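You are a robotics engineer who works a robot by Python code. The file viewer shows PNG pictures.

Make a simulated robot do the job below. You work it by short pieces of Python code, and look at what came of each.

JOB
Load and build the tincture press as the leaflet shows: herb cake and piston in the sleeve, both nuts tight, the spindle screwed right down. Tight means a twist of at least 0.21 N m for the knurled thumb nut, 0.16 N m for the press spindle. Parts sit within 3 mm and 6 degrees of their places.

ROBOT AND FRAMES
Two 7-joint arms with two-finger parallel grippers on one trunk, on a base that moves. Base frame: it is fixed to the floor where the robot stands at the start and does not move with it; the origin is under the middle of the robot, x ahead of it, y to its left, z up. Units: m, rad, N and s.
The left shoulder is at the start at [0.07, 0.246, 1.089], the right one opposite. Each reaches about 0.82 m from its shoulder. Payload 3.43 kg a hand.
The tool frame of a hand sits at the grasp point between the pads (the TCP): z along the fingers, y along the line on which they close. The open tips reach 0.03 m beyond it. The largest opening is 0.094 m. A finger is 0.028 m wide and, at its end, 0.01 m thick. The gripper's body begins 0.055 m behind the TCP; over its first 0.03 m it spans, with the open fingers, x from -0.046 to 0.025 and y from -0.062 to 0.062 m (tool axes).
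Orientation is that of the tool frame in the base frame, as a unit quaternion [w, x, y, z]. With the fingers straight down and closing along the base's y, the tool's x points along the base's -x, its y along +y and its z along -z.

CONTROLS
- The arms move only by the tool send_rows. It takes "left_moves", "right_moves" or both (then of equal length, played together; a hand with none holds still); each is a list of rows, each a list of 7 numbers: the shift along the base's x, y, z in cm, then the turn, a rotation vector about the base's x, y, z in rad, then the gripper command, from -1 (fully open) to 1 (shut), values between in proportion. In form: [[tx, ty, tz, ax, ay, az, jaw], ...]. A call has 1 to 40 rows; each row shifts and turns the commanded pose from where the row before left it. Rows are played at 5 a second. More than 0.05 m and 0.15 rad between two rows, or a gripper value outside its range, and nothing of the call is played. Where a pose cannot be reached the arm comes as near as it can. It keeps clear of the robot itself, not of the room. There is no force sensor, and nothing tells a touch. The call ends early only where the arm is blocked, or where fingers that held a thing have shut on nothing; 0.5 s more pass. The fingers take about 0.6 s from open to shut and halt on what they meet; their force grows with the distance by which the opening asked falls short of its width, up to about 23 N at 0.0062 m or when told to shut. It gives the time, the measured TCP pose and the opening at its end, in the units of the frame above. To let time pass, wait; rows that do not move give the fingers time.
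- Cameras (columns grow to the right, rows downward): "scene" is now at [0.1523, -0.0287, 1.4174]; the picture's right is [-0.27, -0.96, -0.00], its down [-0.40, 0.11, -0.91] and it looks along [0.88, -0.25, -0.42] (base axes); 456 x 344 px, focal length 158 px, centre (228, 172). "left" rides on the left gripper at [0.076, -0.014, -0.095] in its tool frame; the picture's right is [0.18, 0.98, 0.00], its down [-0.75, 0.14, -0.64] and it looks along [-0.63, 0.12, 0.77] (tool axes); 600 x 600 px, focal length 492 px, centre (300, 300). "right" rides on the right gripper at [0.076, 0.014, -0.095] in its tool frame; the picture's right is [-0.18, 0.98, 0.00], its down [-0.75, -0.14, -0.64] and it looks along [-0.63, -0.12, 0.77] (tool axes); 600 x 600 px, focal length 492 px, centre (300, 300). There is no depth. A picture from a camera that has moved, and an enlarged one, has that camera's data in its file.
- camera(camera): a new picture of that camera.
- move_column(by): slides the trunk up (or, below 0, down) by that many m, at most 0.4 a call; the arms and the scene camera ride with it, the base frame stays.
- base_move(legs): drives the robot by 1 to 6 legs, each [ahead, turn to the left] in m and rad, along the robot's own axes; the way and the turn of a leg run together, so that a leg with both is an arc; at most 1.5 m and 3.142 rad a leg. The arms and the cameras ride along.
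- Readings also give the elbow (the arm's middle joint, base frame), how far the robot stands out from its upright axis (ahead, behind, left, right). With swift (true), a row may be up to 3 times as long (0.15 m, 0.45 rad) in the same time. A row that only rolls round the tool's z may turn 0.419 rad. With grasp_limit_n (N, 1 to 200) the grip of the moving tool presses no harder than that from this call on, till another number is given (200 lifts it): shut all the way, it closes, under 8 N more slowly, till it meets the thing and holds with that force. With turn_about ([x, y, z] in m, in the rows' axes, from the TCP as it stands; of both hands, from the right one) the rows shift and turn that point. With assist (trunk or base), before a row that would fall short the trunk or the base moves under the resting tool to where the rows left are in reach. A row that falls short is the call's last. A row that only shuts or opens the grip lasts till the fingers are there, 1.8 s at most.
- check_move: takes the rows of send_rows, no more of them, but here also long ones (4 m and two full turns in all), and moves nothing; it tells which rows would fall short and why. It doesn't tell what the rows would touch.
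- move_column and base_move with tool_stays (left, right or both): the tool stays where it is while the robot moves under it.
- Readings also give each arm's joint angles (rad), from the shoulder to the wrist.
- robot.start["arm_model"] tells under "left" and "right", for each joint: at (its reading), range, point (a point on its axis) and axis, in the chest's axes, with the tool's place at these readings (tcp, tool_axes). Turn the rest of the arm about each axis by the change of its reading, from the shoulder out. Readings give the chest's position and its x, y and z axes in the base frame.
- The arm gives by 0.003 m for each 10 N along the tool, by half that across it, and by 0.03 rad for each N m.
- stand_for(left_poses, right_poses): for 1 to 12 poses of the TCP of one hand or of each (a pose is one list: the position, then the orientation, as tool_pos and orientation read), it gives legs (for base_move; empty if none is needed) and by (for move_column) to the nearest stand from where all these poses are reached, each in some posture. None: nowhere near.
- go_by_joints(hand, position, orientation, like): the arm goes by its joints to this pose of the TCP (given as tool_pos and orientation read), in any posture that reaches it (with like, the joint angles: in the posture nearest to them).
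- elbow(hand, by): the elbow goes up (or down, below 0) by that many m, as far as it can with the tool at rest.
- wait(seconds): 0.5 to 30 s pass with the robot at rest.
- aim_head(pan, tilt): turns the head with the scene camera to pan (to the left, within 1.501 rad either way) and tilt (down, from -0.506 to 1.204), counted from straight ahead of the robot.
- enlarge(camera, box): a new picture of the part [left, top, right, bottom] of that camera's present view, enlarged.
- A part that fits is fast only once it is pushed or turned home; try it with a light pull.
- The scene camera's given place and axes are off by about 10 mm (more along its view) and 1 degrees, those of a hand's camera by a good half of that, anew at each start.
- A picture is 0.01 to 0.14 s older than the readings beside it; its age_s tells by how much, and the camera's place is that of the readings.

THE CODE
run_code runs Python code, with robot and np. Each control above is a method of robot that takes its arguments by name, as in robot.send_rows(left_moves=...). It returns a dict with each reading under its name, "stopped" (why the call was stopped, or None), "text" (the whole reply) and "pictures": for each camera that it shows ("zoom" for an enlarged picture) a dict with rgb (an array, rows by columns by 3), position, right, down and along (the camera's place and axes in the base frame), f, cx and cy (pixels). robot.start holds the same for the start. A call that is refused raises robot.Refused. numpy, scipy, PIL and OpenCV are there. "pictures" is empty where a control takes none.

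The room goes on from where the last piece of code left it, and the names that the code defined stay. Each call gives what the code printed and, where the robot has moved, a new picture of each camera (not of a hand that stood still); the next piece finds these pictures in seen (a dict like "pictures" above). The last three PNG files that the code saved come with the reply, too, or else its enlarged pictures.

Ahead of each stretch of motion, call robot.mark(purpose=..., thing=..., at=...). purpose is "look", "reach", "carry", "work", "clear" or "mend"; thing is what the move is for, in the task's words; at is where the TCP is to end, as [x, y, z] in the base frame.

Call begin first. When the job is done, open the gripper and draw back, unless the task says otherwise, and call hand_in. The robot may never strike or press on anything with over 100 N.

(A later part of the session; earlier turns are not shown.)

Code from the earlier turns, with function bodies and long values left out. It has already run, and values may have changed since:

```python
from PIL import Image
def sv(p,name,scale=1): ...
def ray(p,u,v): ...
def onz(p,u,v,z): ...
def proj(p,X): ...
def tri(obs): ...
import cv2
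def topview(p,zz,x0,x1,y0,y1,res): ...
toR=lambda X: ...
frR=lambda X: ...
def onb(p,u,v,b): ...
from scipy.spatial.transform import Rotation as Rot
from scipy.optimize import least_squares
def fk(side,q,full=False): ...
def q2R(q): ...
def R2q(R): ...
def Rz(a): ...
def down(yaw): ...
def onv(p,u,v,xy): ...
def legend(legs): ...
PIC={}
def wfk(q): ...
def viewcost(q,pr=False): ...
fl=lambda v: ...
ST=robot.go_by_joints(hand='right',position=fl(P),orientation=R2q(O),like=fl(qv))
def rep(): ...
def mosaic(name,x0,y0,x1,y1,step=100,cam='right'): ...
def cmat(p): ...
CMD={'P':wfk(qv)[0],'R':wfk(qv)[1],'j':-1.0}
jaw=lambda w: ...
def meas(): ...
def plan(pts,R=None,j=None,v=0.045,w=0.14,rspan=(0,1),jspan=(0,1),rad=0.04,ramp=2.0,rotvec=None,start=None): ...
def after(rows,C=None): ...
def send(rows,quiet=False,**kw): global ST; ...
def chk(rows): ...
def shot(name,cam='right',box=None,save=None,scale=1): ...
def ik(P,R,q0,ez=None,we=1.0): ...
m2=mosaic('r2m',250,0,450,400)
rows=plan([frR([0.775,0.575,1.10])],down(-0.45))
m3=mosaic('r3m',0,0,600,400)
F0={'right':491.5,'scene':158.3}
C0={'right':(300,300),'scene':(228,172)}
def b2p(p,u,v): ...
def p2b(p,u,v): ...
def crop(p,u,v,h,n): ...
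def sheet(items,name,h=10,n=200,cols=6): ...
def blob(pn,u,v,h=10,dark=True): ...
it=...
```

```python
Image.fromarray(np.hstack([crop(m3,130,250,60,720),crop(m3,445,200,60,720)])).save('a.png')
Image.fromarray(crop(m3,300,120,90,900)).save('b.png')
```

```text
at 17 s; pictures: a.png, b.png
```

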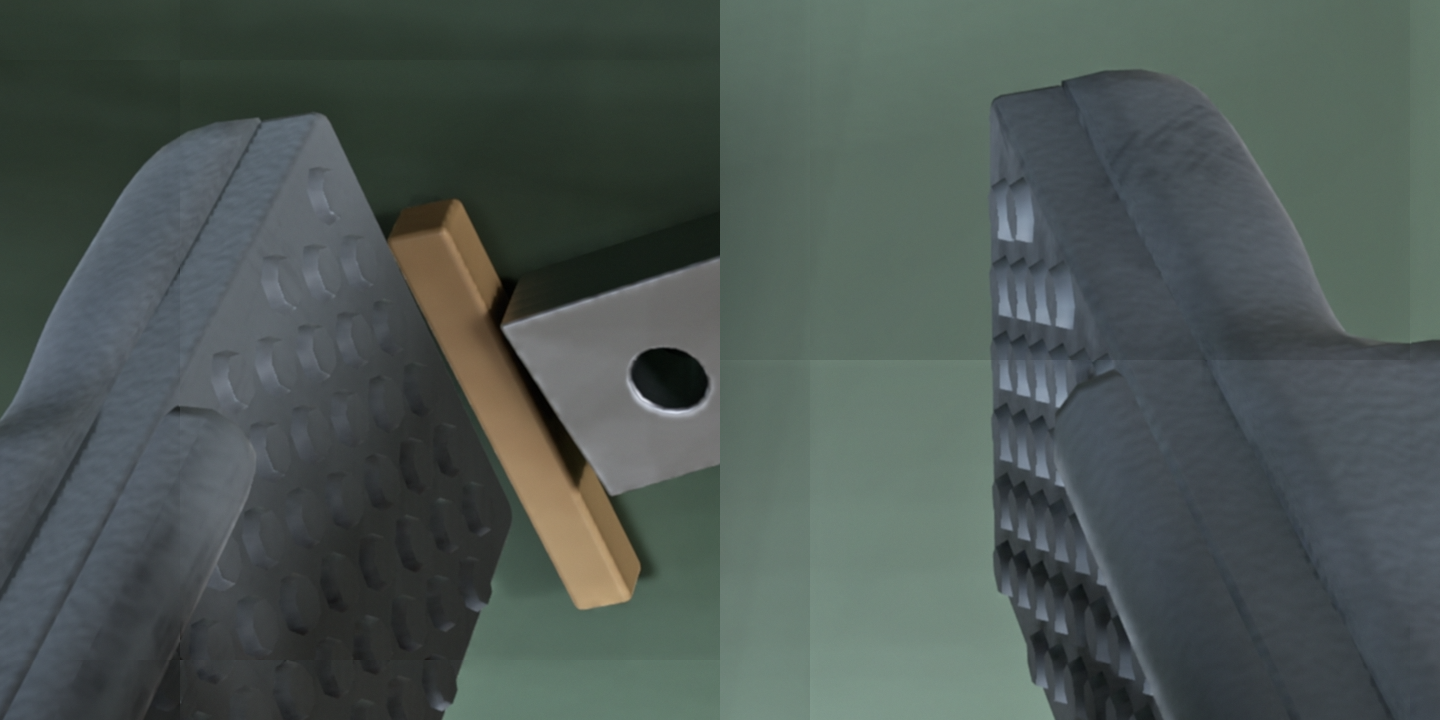

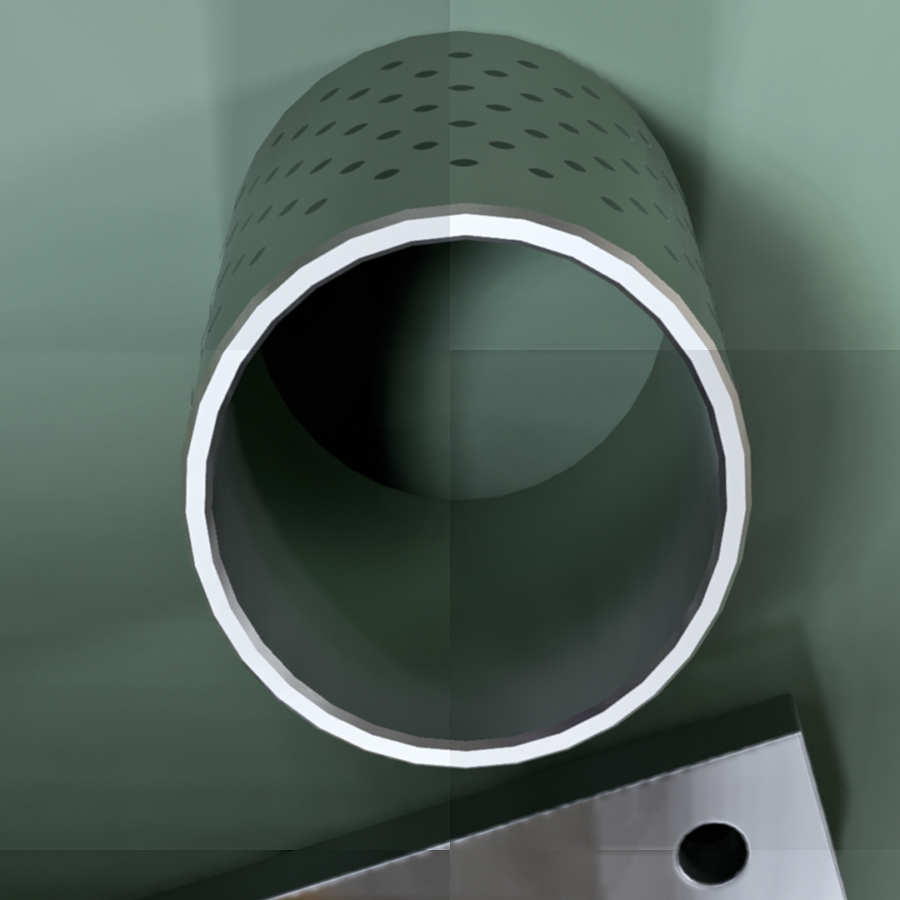

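```python
CP0=np.array([0.0763,0.0141,-0.0955]);CR0=Rot.from_rotvec([-0.5064,-0.6102,1.6772]).as_matrix()
VIEW={}
def addview(v,pn):
    p=PIC[pn];Rc=Rot.from_matrix(cmat(p)@CR0.T);Rm=Rot.concatenate([Rc,Rot.from_matrix(p['tR'])]).mean().as_matrix()
    VIEW[v]=dict(P0=p['tp'],R0=Rm,d=np.zeros(6),pn=pn)
for v,pn in dict(r1='r1z',lf='lfm',r2='r2m',r3='r3m').items(): addview(v,pn)
HE=np.zeros(7)
def toolcam(he=None):
    he=HE if he is None else he
    return CP0+he[:3],Rot.from_rotvec(he[3:6]).as_matrix()@CR0,491.5*(1+he[6])
def vtool(v,d=None):
    V=VIEW[v];d=V['d'] if d is None else d
    return V['P0']+d[:3],Rot.from_rotvec(d[3:]).as_matrix()@V['R0']
def vcam(v,he=None,d=None):
    c,Rc,f=toolcam(he)
    if v=='tool': return c,Rc,f
    P,R=vtool(v,d);return P+R@c,R@Rc,f
def pj(cam,X):
    D=(np.atleast_2d(X)-cam[0])@cam[1];return 300+cam[2]*D[:,:2]/D[:,2:]
def bp(cam,uv,zz):
    uv=np.atleast_2d(uv);d=np.c_[(uv-300)/cam[2],np.ones(len(uv))]@cam[1].T
    t=(zz-cam[0][2])/d[:,2];return cam[0]+d*t[:,None]
OBS=[]
for pn,lab,u,v in it[:6]: OBS.append((pn[:2],lab,u,v+(0.2 if pn!='lfm' else 0),0.25))
OBS+=[('r1','lnl',304.9,296.8,.6),('lf','lnl',107.7,163.5,.25),('r3','lnl',323.2,324.5,.25),('r1','lnr',24.7,146.8,.7),('r2','lnr',303,23.4,.25),
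('r1','mfl',400.3,333,.8),('lf','mfl',35.8,95.1,.5),('r1','mfr',131.2,190.8,.8),('lf','mfr',199.3,326.8,.5),('lf','ltr',258.2,361.2,.3),('r2','ltr',381.9,99.9,.3),('lf','ltr2',256.1,363.2,.3),('r2','ltr2',376.6,100.9,.3),
('r1','c1',396.1,258,.4),('lf','c1',2.2,186.6,.3),('r3','c1',370.4,176.2,.4),('r1','c2',385.4,272,.4),('lf','c2',16.6,174.2,.3),('r3','c2',379.5,210.7,.4)]
FING=[((1,-1),123.7,208.5),((-1,-1),155.5,276.2),((1,1),430.3,156),((-1,1),430.8,235.8)]
PT={};AX={};CIR={};COBS=[];FG=np.array([0.014,0.047,0.03,0.0])
def circ(c,zz,r,an): return np.c_[c[0]+r*np.cos(an),c[1]+r*np.sin(an),np.full(len(an),zz)]
def samp(p,uv):
    x,y=b2p(p,uv[...,0],uv[...,1])
    return cv2.remap(np.ascontiguousarray(p['rgb']).astype(np.uint8),(x-.5).astype(np.float32),(y-.5).astype(np.float32),cv2.INTER_LINEAR).astype(float)
from scipy.ndimage import gaussian_filter1d
def edges(pn,cam,c,zz,r,dr=0.001,pol=0,an=None,thr=8,wt=(1/3,1/3,1/3)):
    an=np.linspace(0,2*np.pi,72,endpoint=False) if an is None else np.array(an)
    rr=r+np.linspace(-dr,dr,61);out=[]
    uv=np.array([pj(cam,circ(c,zz,x,an)) for x in rr]).transpose(1,0,2)
    I=samp(PIC[pn],uv)
    G=gaussian_filter1d(I,2,axis=1,order=1)*5
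    g=np.linalg.norm(G,axis=2)/1.7 if pol==0 else pol*(G@np.array(wt))
    for i in range(len(an)):
        k=g[i].argmax()
        if 2<k<58 and g[i,k]>thr and I[i].sum(1).min()>0: out.append(uv[i,k])
    return np.array(out)
def fitc(X,r=None):
    c0=X[:,:2].mean(0)
    A=np.c_[2*(X[:,:2]-c0),np.ones(len(X))];s=np.linalg.lstsq(A,((X[:,:2]-c0)**2).sum(1),rcond=None)[0]
    x0=np.r_[c0+s[:2],np.sqrt(s[2]+s[:2]@s[:2])]
    s=least_squares(lambda x:(np.linalg.norm(X[:,:2]-x[:2],axis=1)-(r or x[2]))*1000,x0,loss='cauchy',f_scale=0.15)
    return s.x,s.fun
def findc(pn,cam,c,zz,r,dr=0.002,pol=0,an=None,fixr=False,**k):
    for d in [dr,dr/2,max(dr/3,0.0005)]:
        uv=edges(pn,cam,c,zz,r,d,pol,an,**k);x,res=fitc(bp(cam,uv,zz),r if fixr else None);c=x[:2];r=r if fixr else x[2]
    ok=np.abs(res)<max(0.2,2.5*np.median(np.abs(res)))
    return np.r_[c,r],uv[ok],float(np.std(res[ok]))
def BA(pr=True):
    names=sorted({o[1] for o in OBS})
    for n in names:
        if n not in PT:
            o=[o for o in OBS if o[1]==n][0];PT[n]=bp(vcam(o[0]),[o[2],o[3]],0.95)[0]
    vs=list(VIEW);ax=list(AX);ci=list(CIR)
    x0=np.r_[HE,FG,np.concatenate([VIEW[v]['d'] for v in vs]),np.concatenate([PT[n] for n in names]),np.array([AX[a] for a in ax]).ravel(),np.array([CIR[c][1:] for c in ci],float).ravel()]
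    def un(x):
        i=11;d=dict(zip(vs,x[i:i+6*len(vs)].reshape(-1,6)));i+=6*len(vs)
        pt=dict(zip(names,x[i:i+3*len(names)].reshape(-1,3)));i+=3*len(names)
        A=dict(zip(ax,x[i:i+2*len(ax)].reshape(-1,2)));i+=2*len(ax)
        return x[:7],x[7:11],d,pt,A,dict(zip(ci,x[i:].reshape(-1,2)))
    def f(x):
        he,fg,d,pt,A,Cc=un(x);cams={v:vcam(v,he,d[v]) for v in vs}
        r=[(pj(cams[v],pt[n])[0]-[u,w])/s for v,n,u,w,s in OBS]
        r+=[(pj(toolcam(he),[sx*fg[0]+fg[3],sy*fg[1],fg[2]])[0]-[u,w])/0.8 for (sx,sy),u,w in FING]
        r+=[(fg-[0.014,0.0472,0.03,0])/[0.001,0.0007,0.001,0.0004],he/[.006,.006,.006,.012,.012,.012,.003]]
        r+=[d[v]/[.0004,.0004,.0004,.0012,.0012,.0012] for v in vs]
        for v,c,uv in COBS:
            X=bp(cams[v],uv,Cc[c][0]);dist=np.linalg.norm(X-cams[v][0],axis=1)
            r.append((np.linalg.norm(X[:,:2]-A[CIR[c][0]],axis=1)-Cc[c][1])/dist*491.5/0.25*np.sqrt(6/len(uv)))
        return np.concatenate(r)
    s=least_squares(f,x0,x_scale=0.001,loss='soft_l1',f_scale=2);he,fg,d,pt,A,Cc=un(s.x)
    sd=un(np.sqrt(np.diag(np.linalg.pinv(s.jac.T@s.jac))))
    HE[:]=he;FG[:]=fg;PT.update(pt);AX.update(A)
    for v in vs: VIEW[v]['d']=d[v]
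    for c in ci: CIR[c]=(CIR[c][0],*Cc[c])
    print('cost',s.cost,'HE',HE*1000,'\n sd',sd[0]*1000,'FG',FG)
    if pr:
        for v in vs[-8:]: print(v,np.round(d[v]*1000,2))
        for n in names: print(n,pt[n],np.round(sd[3][n]*1000,2))
    for a in ax: print(a,A[a],np.round(sd[4][a]*1000,2))
    for c in ci: print(c,Cc[c],np.round(sd[5][c]*1000,2))
    for o,r in zip(OBS,s.fun[:2*len(OBS)].reshape(-1,2)):
        if np.abs(r).max()>2.5: print('res',o,r)
BA()
c=vcam('r3');X=bp(c,np.array([[187,500],[745,500],[465,213],[465,767]])/5+[210,30],0.955);x,_=fitc(X)
x,uv,e=findc('r3m',c,x[:2],0.955,x[2],0.001,-1);print(x,len(uv),e)
AX['sleeve0']=x[:2];CIR['rim0']=('sleeve0',0.955,x[2]);COBS.append(('r3','rim0',uv))
c=vcam('r1');X=bp(c,np.array([[713,775],[800,701],[780,826],[740,723],[830,813]])/3.2+[170,0],0.955);x,_=fitc(X)
x,uv,e=findc('r1z',c,x[:2],0.955,x[2],0.002,-1);uv=uv[uv[:,0]<429];print(x,len(uv),e);COBS.append(('r1','rim0',uv))
BA(False)
```

```text
cost 7.178671995102157 HE [  4.5565   6.5657 -10.7688  -0.8455  -9.8316  -6.2263   0.0382] 
 sd [0.8527 0.3335 1.2031 1.4354 1.6174 1.8605 2.5733] FG [ 0.0138  0.0474  0.0296 -0.0001]
r1 [-0.1  -0.06 -0.12 -0.3   0.86 -0.08]
lf [-0.23  0.1   0.01  0.34  0.64  0.18]
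r2 [ 0.15 -0.12  0.   -0.37 -0.11  0.05]
r3 [ 0.17  0.08  0.1   0.11 -0.56  0.34]
c1 [1.0257 0.2144 0.9041] [0.8  0.64 1.4 ]
c2 [1.0518 0.2062 0.9043] [0.84 0.66 1.38]
h1 [1.0341 0.1951 0.9044] [0.76 0.6  1.32]
h2 [0.9958 0.069  0.9044] [0.58 0.49 1.15]
lnl [1.1328 0.104  0.8865] [0.85 0.64 1.27]
lnr [ 0.958  -0.2776  0.8869] [0.64 0.86 2.35]
ltr [ 0.9967 -0.2956  1.1485] [0.46 0.45 1.2 ]
ltr2 [ 0.9942 -0.2945  1.1469] [0.46 0.45 1.21]
mfl [1.1748 0.2699 0.8922] [1.45 2.05 2.48]
mfr [ 0.9926 -0.1508  0.892 ] [0.84 0.79 1.97]
[0.9587 0.2072 0.0291] 72 0.04228994843847513
Traceback (most recent call last):
  File "code20", line 98, in <module>
    x,uv,e=findc('r1z',c,x[:2],0.955,x[2],0.002,-1);uv=uv[uv[:,0]<429];print(x,len(uv),e);COBS.append(('r1','rim0',uv))
           ~~~~~^^^^^^^^^^^^^^^^^^^^^^^^^^^^^^^^^^^
  File "code20", line 55, in findc
    uv=edges(pn,cam,c,zz,r,d,pol,an,**k);x,res=fitc(bp(cam,uv,zz),r if fixr else None);c=x[:2];r=r if fixr else x[2]
                                                    ~~^^^^^^^^^^^
  File "code20", line 22, in bp
    uv=np.atleast_2d(uv);d=np.c_[(uv-300)/cam[2],np.ones(len(uv))]@cam[1].T
                           ~~~~~~~~~~~~~~~~~~~~~~~~~~~~~~~~~~~~~~~^~~~~~~~~
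ValueError: matmul: Input operand 1 has a mismatch in its core dimension 0, with gufunc signature (n?,k),(k,m?)->(n?,m?) (size 3 is different from 1)
at 17 s; pictures: none, as the robot has not moved
```

```python
c=vcam('r1');X=bp(c,np.array([[713,775],[800,701],[780,826],[735,727],[830,813]])/3.2+[170,0],0.955);x,_=fitc(X)
x,uv,e=findc('r1z',c,x[:2],0.955,x[2],0.003,-1,thr=1);uv=uv[uv[:,0]<429];print(x,len(uv),e);COBS.append(('r1','rim0',uv))
BA(False)
c=vcam('r3');zt=CIR['rim0'][1]
print('inner white',findc('r3m',c,AX['sleeve0'],zt,0.0262,0.001,1,thr=2)[0])
for zz in [0.888,0.890,0.892,0.894]:
    print(zz,np.linalg.norm(bp(c,np.array([[455,31],[340,58],[570,58],[460,499],[350,466],[580,462]])/5+[210,30],zz)[:,:2]-AX['sleeve0'],axis=1))
print(np.linalg.norm(bp(c,np.array([[751,490],[465,205],[213,520],[718,480]])/5+[210,30],zt-0.0007)[:,:2]-AX['sleeve0'],axis=1))
c=vcam('r2');o=lambda u,v:[250+(u+100)/6,(v+700)/6]
for zz in [1.02,1.025,1.03,1.035]:
    X=bp(c,[o(409,665),o(624,1252)],zz);print(zz,X.mean(0),np.linalg.norm(X[0]-X[1]))
for zz in [0.905,0.91,0.915]:
    print(zz,fitc(bp(c,[o(302,610),o(647,590),o(485,453),o(465,752)],zz))[0],fitc(bp(c,[o(324,610),o(623,590),o(485,470),o(465,728)],zz))[0],fitc(bp(c,[o(222,625),o(731,590),o(495,386),o(465,827)],zz))[0])
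print(np.linalg.norm(PT['h1']-PT['h2']))
```

```text
[0.9601 0.2117 0.0291] 41 0.24263873431344912
cost 10.878775051574404 HE [  4.9303   6.6438 -11.5594  -0.7878  -9.1898  -6.5208   2.1646] 
 sd [0.827  0.3342 1.1693 1.4123 1.5303 1.7864 2.4975] FG [ 0.0139  0.0475  0.0295 -0.0001]
sleeve0 [0.9567 0.2086] [0.57 0.52]
rim0 [0.9608 0.0285] [1.08 0.11]
inner white [0.9567 0.2086 0.0265]
0.888 [0.0285 0.0293 0.0285 0.027  0.0269 0.0271]
0.89 [0.0289 0.0297 0.0289 0.0263 0.0262 0.0264]
0.892 [0.0293 0.03   0.0293 0.0255 0.0255 0.0257]
0.894 [0.0297 0.0304 0.0296 0.0247 0.0249 0.025 ]
[0.029  0.0291 0.0259 0.0257]
1.02 [ 0.8447 -0.459   1.02  ] 0.13441296960877697
1.025 [ 0.8471 -0.4558  1.025 ] 0.1327168507553266
1.03 [ 0.8494 -0.4525  1.03  ] 0.1310207319018763
1.035 [ 0.8518 -0.4493  1.035 ] 0.12932461304842585
0.905 [ 0.8475 -0.4556  0.0343] [ 0.8481 -0.4547  0.0296] [ 0.846  -0.4577  0.0507]
0.91 [ 0.8493 -0.4532  0.0339] [ 0.8499 -0.4522  0.0293] [ 0.8478 -0.4552  0.0502]
0.915 [ 0.8511 -0.4507  0.0336] [ 0.8517 -0.4497  0.029 ] [ 0.8496 -0.4527  0.0497]
0.13192457905465935
at 17 s; pictures: none, as the robot has not moved
```

```python
G=np.r_[AX['sleeve0'],0.962]
err=meas()[0]-CMD['P']
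robot.mark(purpose='reach',thing='sleeve',at=fl(G))
rows=plan([G-err*0.6+[0,0,0.06],G-err*0.6],down(-0.45),j=jaw(0.076),v=0.035)
send(rows)
m4=mosaic('r4m',0,0,600,400);addview('r4','r4m')
c=vcam('r4')
x,uv,e=findc('r4m',c,AX['sleeve0'],zt,0.0285,0.002,-1,thr=4);print(x,len(uv),e,uv[:,1].max())
def overlay(pn,cam,circs,name,box=None,pts=None,n=1000):
    u,v,h=box or (300,300,300);im=crop(PIC[pn],u,v,h,n)
    for (c,zz,r) in circs:
        for q in (pj(cam,circ(c,zz,r,np.linspace(0,2*np.pi,72)))-[u-h,v-h])*n/2/h: cv2.circle(im,(int(q[0]),int(q[1])),1,(255,0,0),-1)
    if pts is not None:
        for q in (np.array(pts)-[u-h,v-h])*n/2/h: cv2.circle(im,(int(q[0]),int(q[1])),2,(0,255,255),-1)
    Image.fromarray(im).save(name)
overlay('r4m',c,[(AX['sleeve0'],zt,0.0285),(AX['sleeve0'],0.891,0.029)],'a.png')
```

```text
t 19.1 stop None pos [0.9569, 0.208, 0.962] yaw -0.454 z [-0.0009 -0.0039 -1.    ] open 0.0761 q [1.969, 0.182, 0.606, 1.14, -0.389, -1.244, 1.681] chest [0.3285, 0.1297, 1.2112]
7 rows; meas-cmd mm [-0.6591 -0.0343 -0.12  ] rot [-0.0039  0.0009 -0.004 ]
[0.9584 0.2078 0.0289] 68 0.04553026747921083 351.5128984352385
at 19 s; pictures: scene, right, a.png
```

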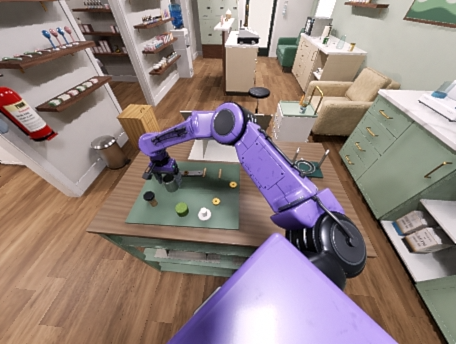

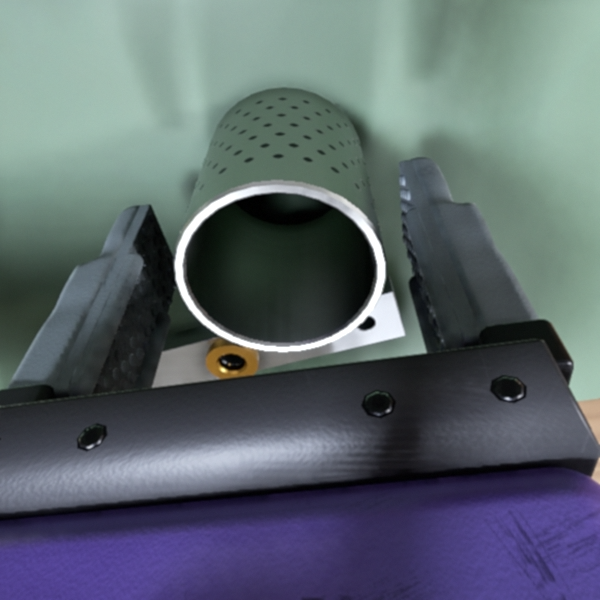

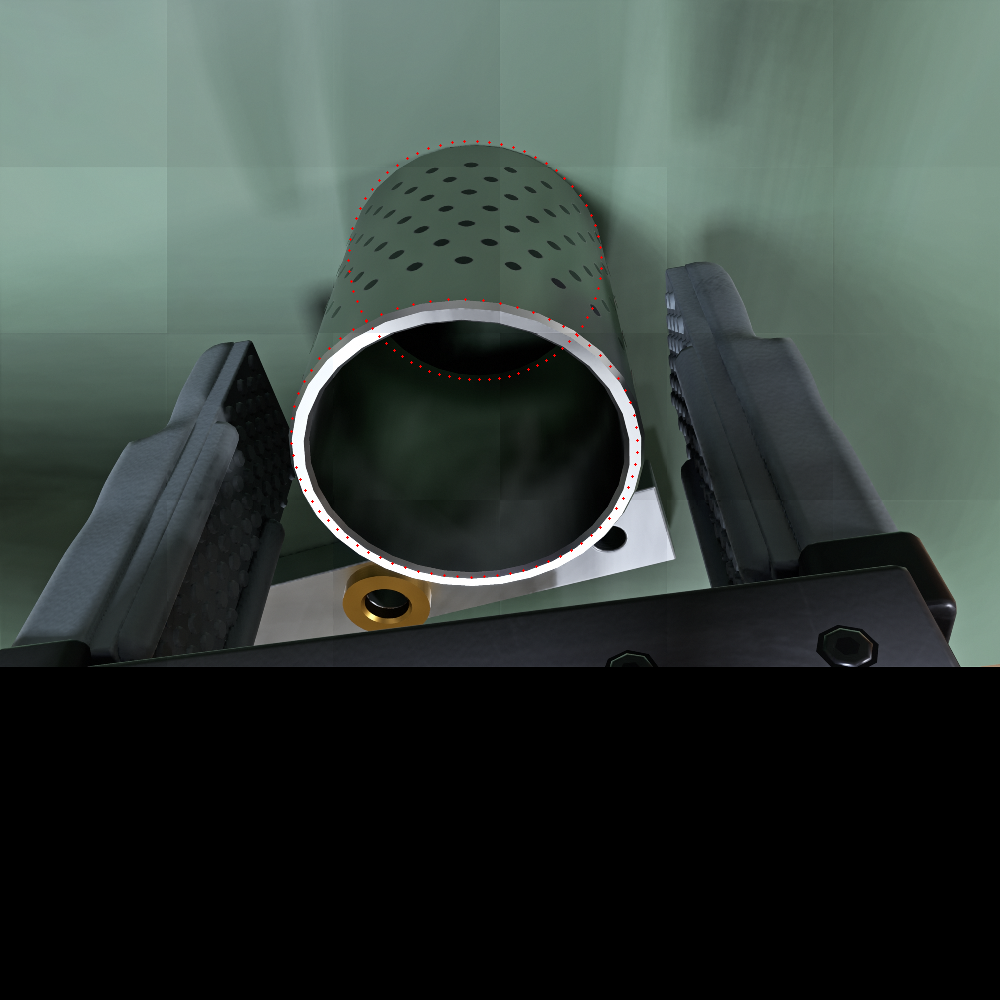

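```python
COBS.append(('r4','rim0',uv))
OBS+=[('r4','c1',391.8,292.4,.6),('r4','c2',405.2,335.6,.6)]
sheet([('r4m','c1',391.8,292.4),('r4m','c2',405.2,335.6)],'b.png',cols=2)
BA()
P,R=vtool('r4');print('in tool',R.T@(np.r_[AX['sleeve0'],CIR['rim0'][1]]-P))
```

```text
cost 16.50669715058283 HE [  4.5178   6.5134 -10.4889  -1.5109 -10.4132  -5.1216   0.0807] 
 sd [0.7068 0.2906 1.0156 1.1546 1.3093 1.6767 2.012 ] FG [ 0.0138  0.0473  0.0296 -0.0001]
r1 [ 0.03 -0.02 -0.09 -0.45  0.81 -0.43]
lf [-0.23  0.1   0.03  0.34  0.56  0.24]
r2 [ 0.17 -0.07 -0.01 -0.17 -0.21  0.05]
r3 [ 0.38  0.05  0.54 -0.15 -0.62  0.11]
r4 [-0.36 -0.05 -0.43  0.38 -0.34  0.26]
c1 [1.026  0.214  0.9043] [0.65 0.49 1.08]
c2 [1.0523 0.2059 0.9045] [0.67 0.51 1.06]
h1 [1.0345 0.1948 0.9047] [0.61 0.48 1.06]
h2 [0.9961 0.0689 0.9047] [0.49 0.43 0.96]
lnl [1.133  0.1036 0.8868] [0.67 0.56 1.03]
lnr [ 0.958  -0.2779  0.8864] [0.61 0.81 2.21]
ltr [ 0.9967 -0.2955  1.1489] [0.45 0.43 1.15]
ltr2 [ 0.9942 -0.2944  1.1472] [0.45 0.43 1.16]
mfl [1.1751 0.2693 0.8925] [1.32 1.98 2.34]
mfr [ 0.9926 -0.1507  0.8921] [0.79 0.77 1.88]
sleeve0 [0.957  0.2085] [0.51 0.41]
rim0 [0.9618 0.0284] [0.93 0.1 ]
in tool [-0.0001  0.0007 -0.0002]
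at 19 s; pictures: b.png
```

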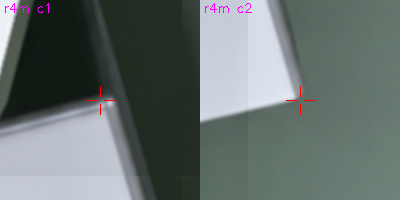

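```python
robot.mark(purpose='reach',thing='sleeve',at=fl(G))
send([[0,0,0,0,0,0,1.0]],grasp_limit_n=16)
PC=np.array([0.848,-0.4545])
if 0.052<ST['right_opening']<0.061:
    robot.mark(purpose='carry',thing='sleeve',at=[0.848,-0.4545,0.974])
    rows=plan([CMD['P']+[0,0,0.11],frR([0.85,0.15,1.13]),np.r_[PC,1.135],np.r_[PC,1.06]],down(-1.62),rspan=(0.1,0.85),rad=[0.06,0.15,0.04])
    if 'every row' in chk(rows): send(rows)
    m5=mosaic('r5m',0,0,600,400);addview('r5','r5m')
```

```text
t 20.1 stop None pos [0.9571, 0.2083, 0.962] yaw -0.454 z [-0.0009 -0.0039 -1.    ] open 0.0584 q [1.969, 0.18, 0.604, 1.138, -0.387, -1.244, 1.679] chest [0.3284, 0.1299, 1.2112]
1 rows; meas-cmd mm [-0.4591  0.2657 -0.12  ] rot [-0.0039  0.0009 -0.004 ]
every row is in reach
t 26.4 stop None pos [0.8489, -0.4549, 1.0607] yaw -1.625 z [-0.0042  0.0015 -1.    ] open 0.0584 q [2.011, 1.873, 1.422, 1.318, -0.946, -2.269, 2.238] chest [0.3285, 0.1294, 1.2105]
25 rows; meas-cmd mm [ 0.9 -0.4  0.7] rot [ 0.0015  0.0042 -0.0045]
at 26 s; pictures: scene, right, 158_zoom.png, 159_zoom.png, 160_zoom.png
```

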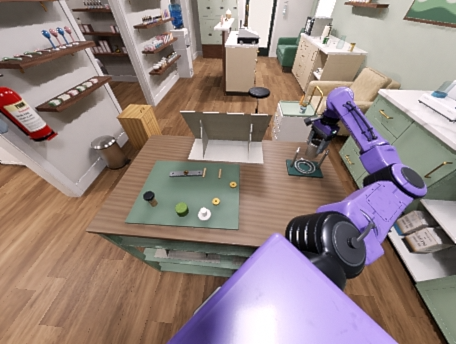

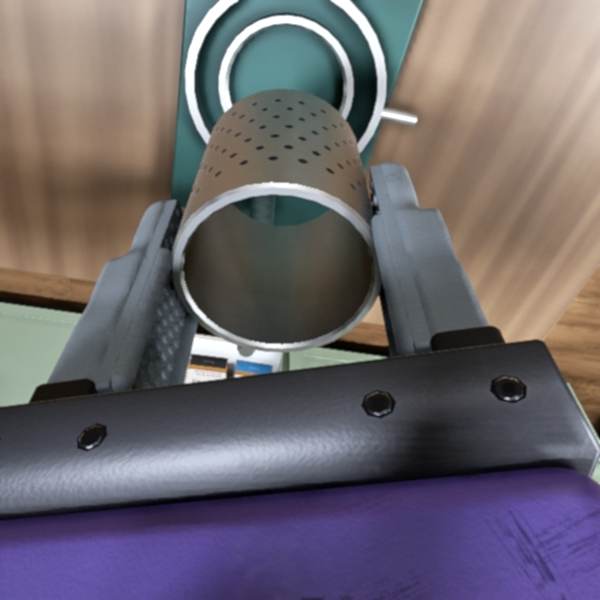

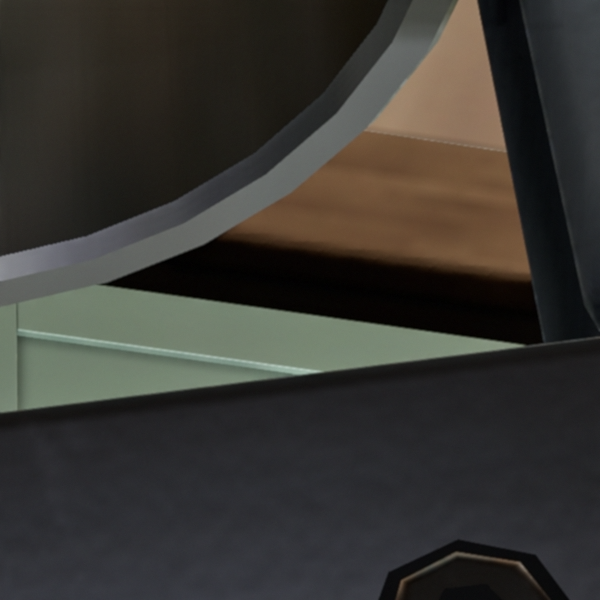

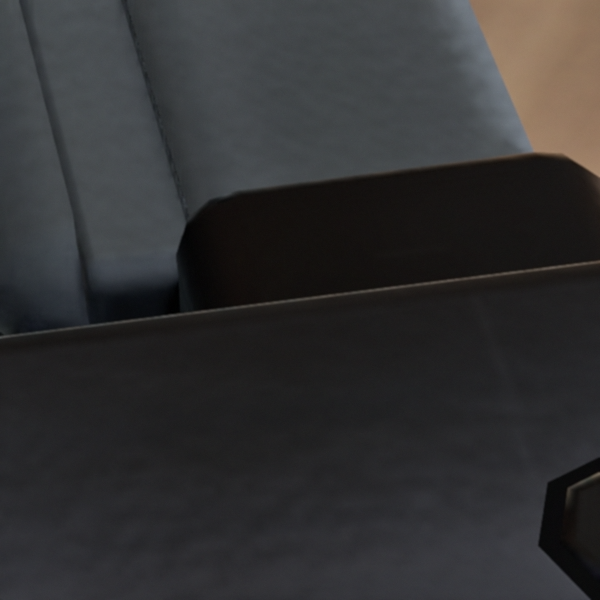

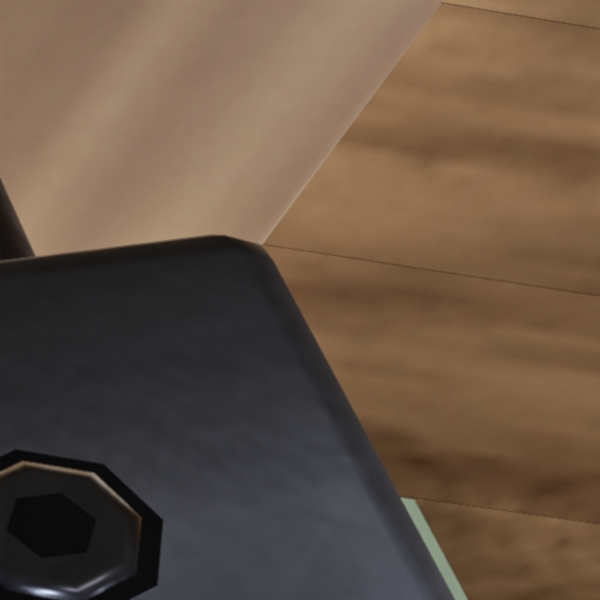

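```python
print(ST['right_elbow'],toR(ST['right_elbow']))
AX['press']=PC.copy();CIR['ri']=('press',0.908,0.034);CIR['ro']=('press',0.912,0.05);CIR['roi']=('press',0.912,0.046)
allp=[]
for v,pn in [('r2','r2m'),('r5','r5m')]:
    c=vcam(v);an=None if v=='r2' else np.linspace(-2.0,2.0,60)+1.52
    for n,pol in [('ri',-1),('ro',-1),('roi',1)]:
        x,uv,e=findc(pn,c,PC,CIR[n][1],CIR[n][2],0.003,pol,an=an,thr=3);uv=uv[uv[:,1]>2];print(v,n,x,len(uv),e);COBS.append((v,n,uv))
        if v=='r5':allp+=list(uv)
BA(False)
tc=vcam('tool')
x,uv,e=findc('r5m',tc,[0,0],-0.0002,0.0284,0.0015,-1,thr=3);print('rim in tool',x,len(uv),e)
x2,uv2,e=findc('r5m',tc,[0,0],0.070,0.029,0.0015,0,an=np.linspace(-1.1,1.1,40),fixr=True,thr=2);print('bottom in tool',x2,len(uv2),e)
overlay('r5m',vcam('r5'),[(AX['press'],*CIR[n][1:]) for n in ['ri','ro']],'a.png',box=(290,180,180),pts=allp+list(uv)+list(uv2))
shot('s5',cam='scene',box=[268,125,344,182],save='b.png',scale=2)
```

```text
[0.5343, -0.3589, 1.1769] [ 0.6342 -0.1098  1.1769]
r2 ri [ 0.8483 -0.4541  0.034 ] 66 0.057916041411149685
r2 ro [ 0.8483 -0.4541  0.0499] 67 0.0728636204937707
r2 roi [ 0.8483 -0.4541  0.0456] 68 0.07070708588259725
r5 ri [ 0.8481 -0.4536  0.034 ] 55 0.04915242180734783
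r5 ro [ 0.8481 -0.4536  0.05  ] 39 0.07434862316066443
r5 roi [ 0.8481 -0.4536  0.0459] 43 0.06832589729625034
cost 19.52223577218423 HE [  4.4541   6.5733 -10.5707  -1.501  -10.5342  -4.4579   0.0958] 
 sd [0.6591 0.2735 1.005  1.127  1.1251 1.3591 1.8358] FG [ 0.0138  0.0473  0.0295 -0.0001]
sleeve0 [0.957  0.2085] [0.49 0.39]
press [ 0.8484 -0.4533] [0.48 0.73]
rim0 [0.962  0.0284] [0.89 0.1 ]
ri [0.9096 0.0338] [1.52 0.13]
ro [0.9136 0.0497] [1.49 0.18]
roi [0.9135 0.0456] [1.5  0.17]
rim in tool [0.0008 0.0004 0.0281] 41 0.13106043034778425
bottom in tool [-0.0006 -0.0003  0.029 ] 39 0.07623342773278613
at 26 s; pictures: a.png, b.png
```

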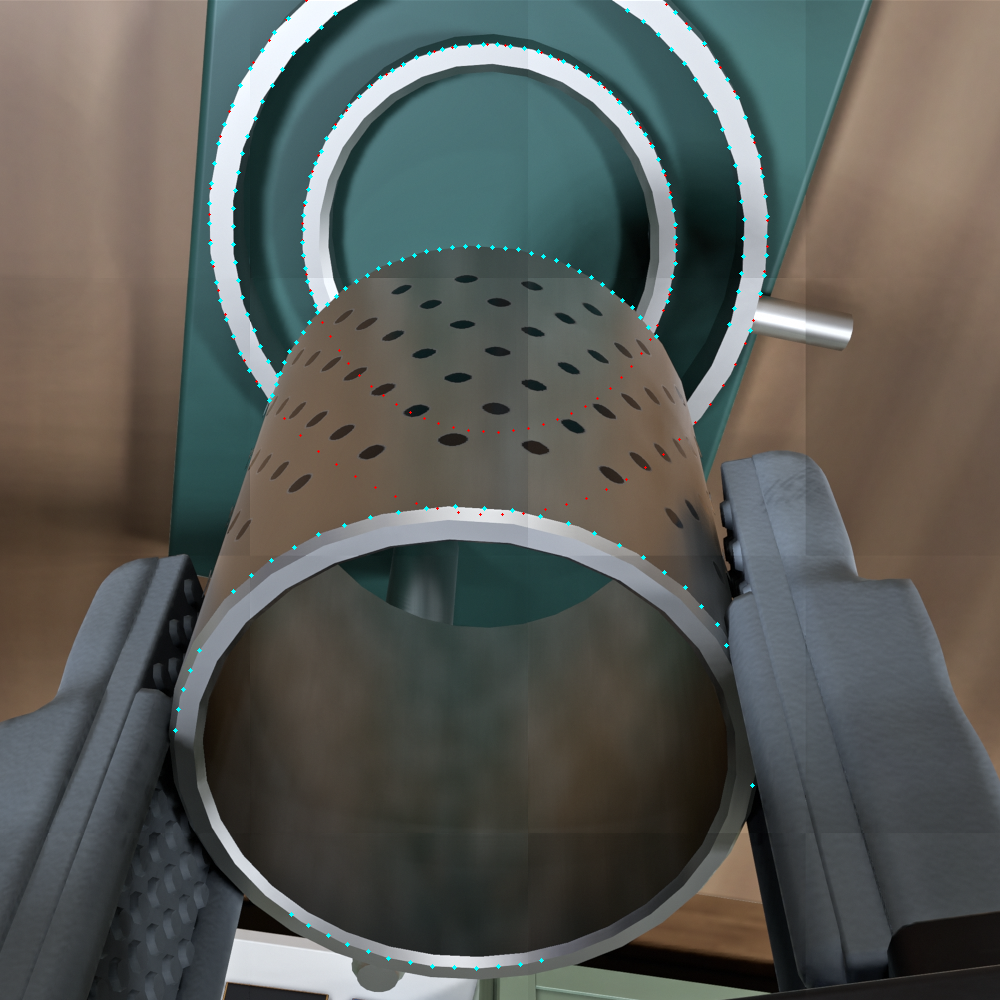

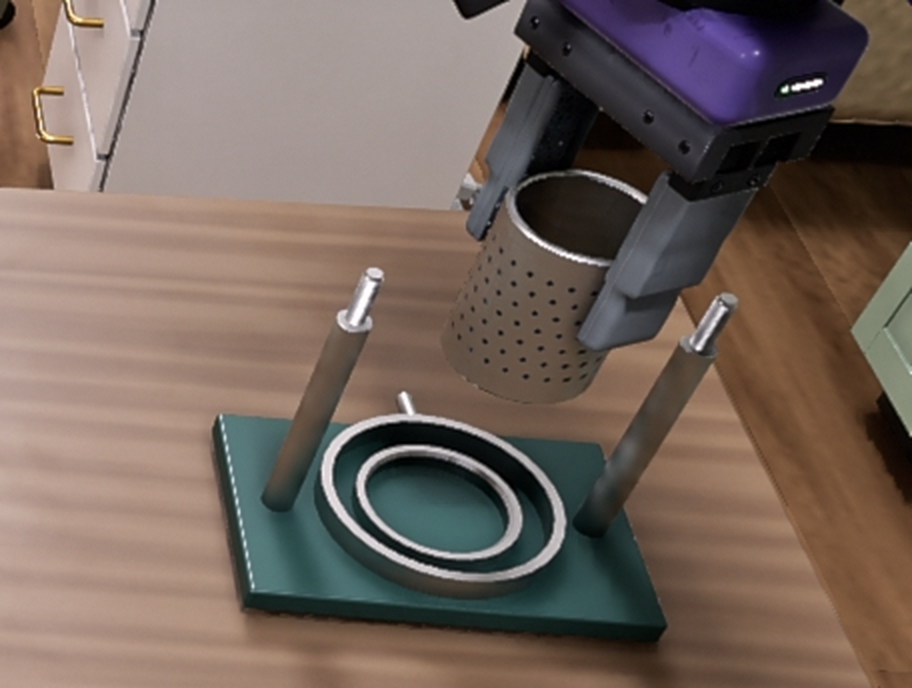

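```python
def mos(name,box=(100,0,500,400)):
    m=mosaic(name+'m',*box);addview(name,name+'m');return m
P,R=vtool('r5');B=P+R@np.array([-0.0004,-0.0002,0.070]);print(B)
d=np.r_[AX['press']-B[:2],0.983-P[2]]
send(plan([CMD['P']+d],v=0.025))
mos('r6');c=vcam('r6');allp=[]
for n,pol in [('ri',-1),('ro',-1),('roi',1)]:
    x,uv,e=findc('r6m',c,AX['press'],CIR[n][1],CIR[n][2],0.002,pol,an=np.linspace(-1.3,1.3,50)+1.52,thr=3,fixr=True);print(n,x,len(uv),e);allp+=list(uv)
x,uv,e=findc('r6m',c,AX['press'],vtool('r6')[0][2]-0.070,0.029,0.001,0,an=np.linspace(-1.1,1.1,40)+1.52,fixr=True,thr=2);print('bottom',x,len(uv),e)
P,R=vtool('r6');print(P+R@np.array([-0.0006,-0.0003,0.070]))
overlay('r6m',c,[],'a.png',box=(290,180,180),pts=allp+list(uv))
```

```text
[ 0.8485 -0.4552  0.9907]
t 28.3 stop None pos [0.8474, -0.454, 0.9817] yaw -1.625 z [-0.0042  0.0015 -1.    ] open 0.0584 q [2.009, 1.906, 1.213, 1.328, -1.086, -1.95, 2.063] chest [0.3284, 0.1293, 1.2105]
6 rows; meas-cmd mm [-0.5382 -1.4741 -0.6226] rot [ 0.0015  0.0042 -0.0045]
ri [ 0.8473 -0.4538  0.0338] 39 0.08014060600396186
ro [ 0.8474 -0.4539  0.0497] 35 0.1030462522828076
roi [ 0.8474 -0.4538  0.0456] 34 0.08400522243446337
bottom [ 0.8478 -0.4524  0.029 ] 32 0.09566985678786537
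[ 0.8468 -0.4545  0.9117]
at 28 s; pictures: scene, right, a.png
```

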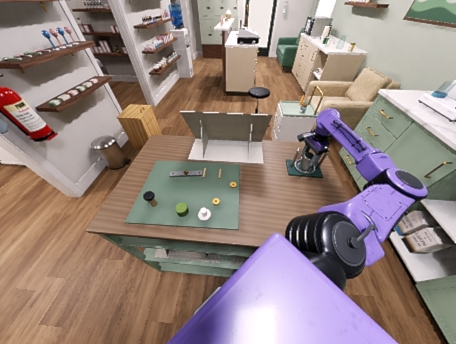

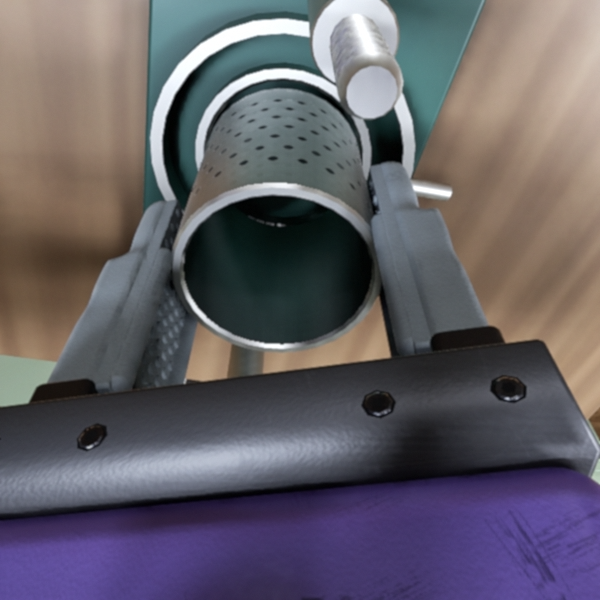

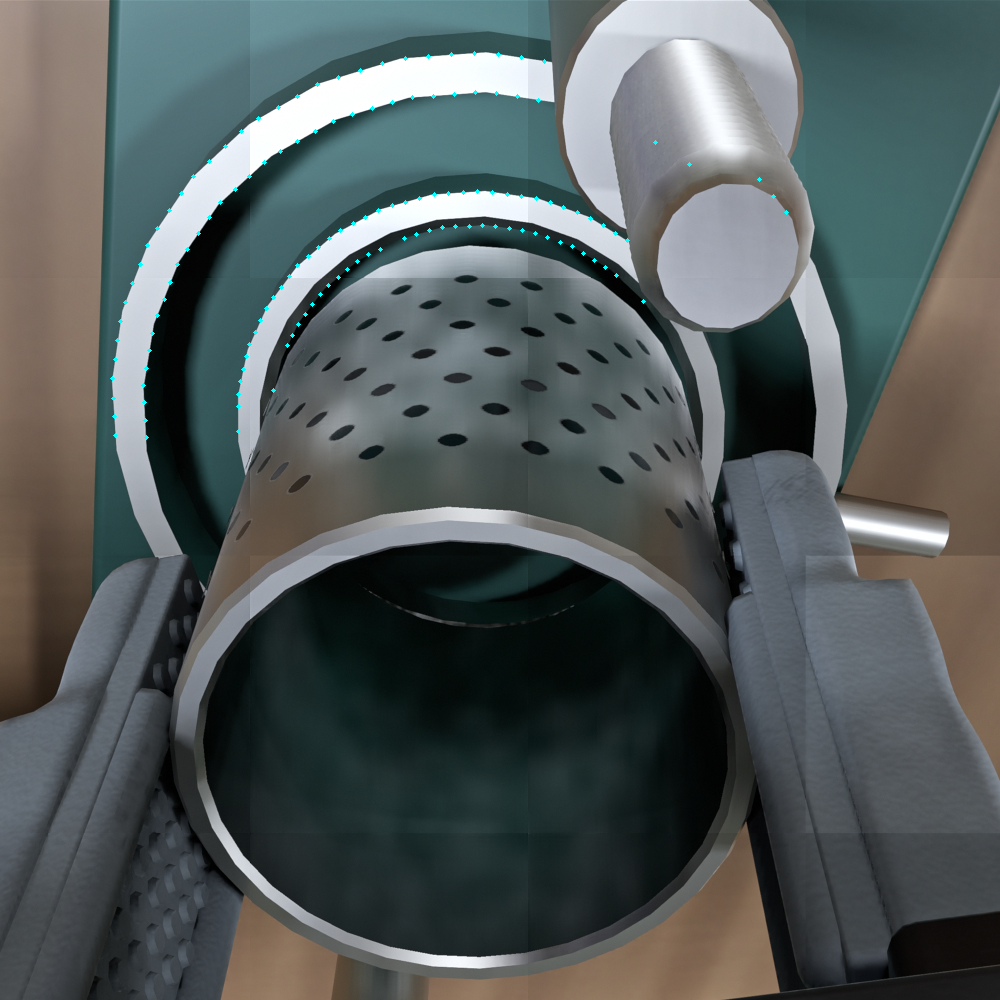

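```python
for n,pol in [('ri',-1),('ro',-1),('roi',1)]:
    x,uv,e=findc('r6m',c,AX['press'],CIR[n][1],CIR[n][2],0.002,pol,an=np.linspace(-0.2,1.5,50)+1.52,thr=3,fixr=True)
    x2,uv2,e=findc('r6m',c,x[:2],CIR[n][1],CIR[n][2],0.001,pol,an=np.r_[np.linspace(-0.2,1.5,40),np.linspace(-1.4,-1.05,14)]+1.52,thr=3);print(n,x2,len(uv2),e);COBS.append(('r6',n,uv2))
ov=lambda u,v,box=(290,180,180),n=1000:[box[0]-box[2]+u*2*box[2]/n,box[1]-box[2]+v*2*box[2]/n]
for zz in [0.899,0.901,0.903,0.905]: print(zz,np.linalg.norm(bp(c,[ov(480,173),ov(480,31)],zz)[:,:2]-x[:2],axis=1))
def cpts(v,pts,zz,dr=0.0005,pol=0,thr=1,**k):
    c=vcam(v);x,_=fitc(bp(c,pts,zz));return findc(VIEW[v]['pn'],c,x[:2],zz,x[2],dr,pol,thr=thr,**k)
OBS+=[('r2','s1',*o(409,665),.25),('r6','s1',*ov(728,250),1.0)]
BA()
send(plan([CMD['P']+[0.0007,0.0008,-0.002],CMD['P']+[0.0007,0.0008,-0.0105]],v=0.006,rad=0.001))
mos('r7');c=vcam('r7')
x,uv,e=findc('r7m',c,AX['press'],*CIR['ro'][1:],0.002,-1,an=np.r_[np.linspace(-0.2,1.5,40)]+1.52,thr=3,fixr=True);print(x)
overlay('r7m',c,[],'a.png',box=(290,180,180))
shot('s7',cam='scene',box=[268,125,344,182],save='b.png',scale=2)
```

```text
ri [ 0.8473 -0.4533  0.0335] 46 0.04926843322325963
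ro [ 0.8473 -0.4533  0.0492] 50 0.07054233980820615
roi [ 0.8473 -0.4533  0.0451] 47 0.06665758982439755
0.899 [0.0332 0.0492]
0.901 [0.0337 0.0495]
0.903 [0.0342 0.0499]
0.905 [0.0347 0.0502]
cost 29.157312476722215 HE [  4.5077   6.6305 -10.5003  -1.1128 -10.7277  -4.4664   0.1338] 
 sd [0.6178 0.2657 1.0029 1.0938 1.0702 1.3283 1.8373] FG [ 0.0138  0.0473  0.0296 -0.0001]
r1 [-0.03  0.05 -0.11 -0.19  1.17 -0.17]
lf [-0.23  0.1   0.01  0.21  0.41 -0.02]
r2 [ 0.18  0.06  0.06  0.06  0.09 -0.2 ]
r3 [ 0.37  0.06  0.54 -0.14 -0.55  0.07]
r4 [-0.36 -0.12 -0.38  0.41 -0.37  0.24]
r5 [-0.49 -0.5  -0.61 -0.56  0.47  0.01]
r6 [ 0.62  0.3   0.49  0.29 -0.18 -0.01]
c1 [1.0259 0.2139 0.9046] [0.64 0.47 1.  ]
c2 [1.0521 0.2058 0.9048] [0.66 0.47 0.98]
h1 [1.0344 0.1948 0.905 ] [0.6  0.45 0.98]
h2 [0.9959 0.0689 0.905 ] [0.47 0.43 0.9 ]
lnl [1.1328 0.1035 0.8871] [0.64 0.53 0.97]
lnr [ 0.9577 -0.2777  0.8868] [0.44 0.7  2.16]
ltr [ 0.9965 -0.2954  1.1488] [0.35 0.42 1.12]
ltr2 [ 0.9941 -0.2944  1.1472] [0.35 0.42 1.13]
mfl [1.175  0.2691 0.8928] [1.31 1.96 2.31]
mfr [ 0.9923 -0.1506  0.8923] [0.72 0.76 1.85]
s1 [ 0.8772 -0.3946  1.0281] [0.41 0.64 1.32]
sleeve0 [0.957  0.2085] [0.48 0.39]
press [ 0.8475 -0.4542] [0.43 0.67]
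rim0 [0.9619 0.0284] [0.89 0.09]
ri [0.9074 0.034 ] [1.33 0.12]
ro [0.9114 0.05  ] [1.32 0.16]
roi [0.9114 0.0458] [1.32 0.15]
t 29.5 stop None pos [0.8489, -0.4532, 0.9717] yaw -1.622 z [-0.0099  0.0017 -1.    ] open 0.0584 q [2.005, 1.899, 1.182, 1.323, -1.096, -1.909, 2.051] chest [0.3279, 0.1299, 1.2079]
4 rows; meas-cmd mm [ 0.2618 -1.4741 -0.1226] rot [ 0.0017  0.0099 -0.0017]
[ 0.8467 -0.4551  0.05  ]
at 30 s; pictures: scene, right, a.png, b.png
```

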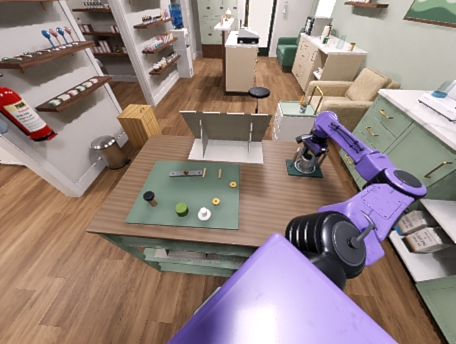

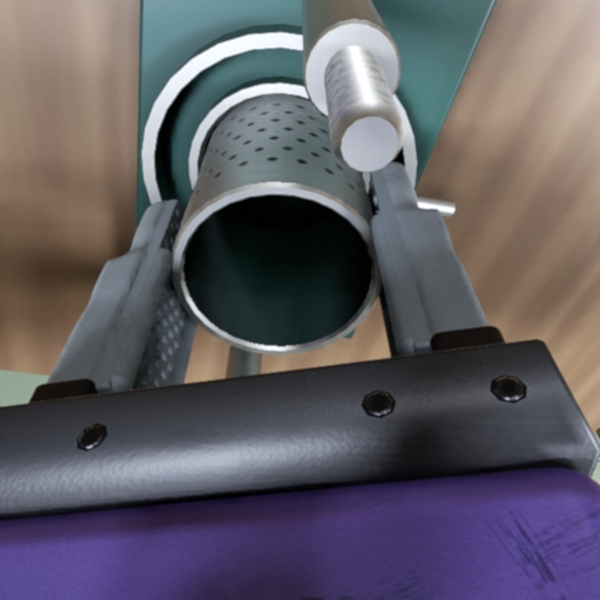

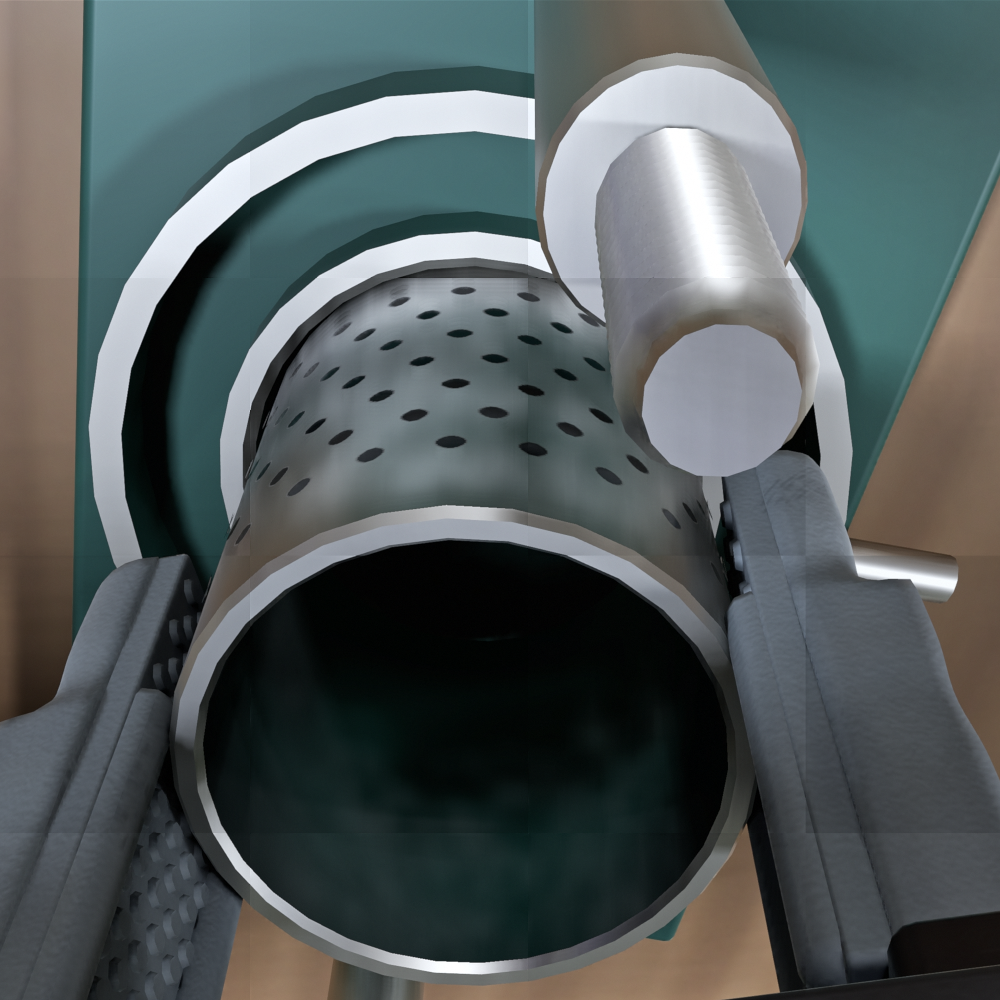

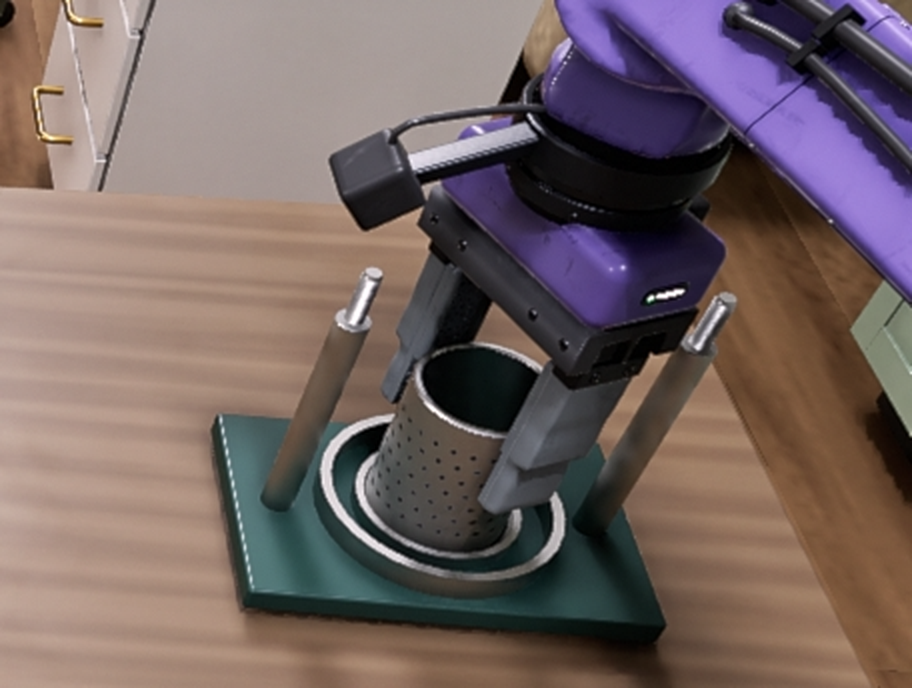

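```python
del VIEW['r7']
send(plan([CMD['P']+[-0.0009,-0.0009,-0.0025]],v=0.006))
robot.mark(purpose='clear',thing='sleeve',at=fl(CMD['P']+[0,0,0.1]))
send([[0,0,0,0,0,0,jaw(0.072)]])
mos('r8');c=vcam('r8')
x,uv,e=findc('r8m',c,AX['press'],*CIR['ro'][1:],0.002,-1,an=np.r_[np.linspace(-0.2,1.5,40),np.linspace(-1.4,-1.05,14)]+1.52,thr=3);print(x)
for zz in [0.969,0.970,0.971]:
    x,uv,e=findc('r8m',c,AX['press'],zz,0.0284,0.0012,-1,thr=3);print(zz,x,e,len(uv))
overlay('r8m',c,[],'a.png',box=(290,180,180),pts=uv)
z1=lambda pts:np.array(pts)/3.2+[170,0]
for zz in [0.931,0.935]: print('cake',fitc(bp(vcam('r1'),z1([[766,352],[911,335],[830,419],[850,272]]),zz))[0])
print('cake foot',fitc(bp(vcam('r1'),z1([[751,320],[825,242],[775,265],[870,258]]),0.892))[0])
print('piston',cpts('r1',z1([[556,130],[715,115],[640,34],[628,212]]),0.902,0.002,-1)[0],fitc(bp(vcam('r1'),z1([[608,155],[686,152],[647,112],[645,197]]),0.944))[0])
print('n1',cpts('r1',z1([[378,228],[470,228],[424,177],[424,277]]),0.908,0.001,0)[0])
print('n2',cpts('r1',z1([[61,345],[150,350],[103,302],[108,393]]),0.908,0.001,0)[0])
```

```text
t 30.3 stop None pos [0.8479, -0.4534, 0.9691] yaw -1.622 z [-0.0028  0.0029 -1.    ] open 0.0583 q [2.007, 1.906, 1.178, 1.325, -1.101, -1.897, 2.04] chest [0.3279, 0.1301, 1.208]
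2 rows; meas-cmd mm [ 0.1618 -0.7741 -0.2226] rot [ 0.0029  0.0028 -0.0017]
t 30.9 stop None pos [0.8478, -0.4535, 0.9686] yaw -1.622 z [-0.0056  0.003  -1.    ] open 0.0723 q [2.005, 1.904, 1.175, 1.321, -1.101, -1.894, 2.037] chest [0.3281, 0.1298, 1.2086]
1 rows; meas-cmd mm [ 0.0618 -0.8741 -0.7226] rot [ 0.003   0.0056 -0.0017]
[ 0.8469 -0.4552  0.0505]
0.969 [ 0.847  -0.4549  0.0282] 0.05547463899942993 47
0.97 [ 0.8472 -0.4541  0.028 ] 0.05301492775482167 47
0.971 [ 0.8475 -0.4533  0.0277] 0.05350342717192226 47
cake [0.8124 0.1822 0.0241]
cake [0.8112 0.1808 0.024 ]
cake foot [0.8129 0.1833 0.0236]
piston [0.7654 0.1018 0.0254] [0.7635 0.1003 0.0118]
n1 [0.8064 0.0395 0.0152]
n2 [ 0.8652 -0.0633  0.0153]
at 31 s; pictures: scene, right, a.png
```

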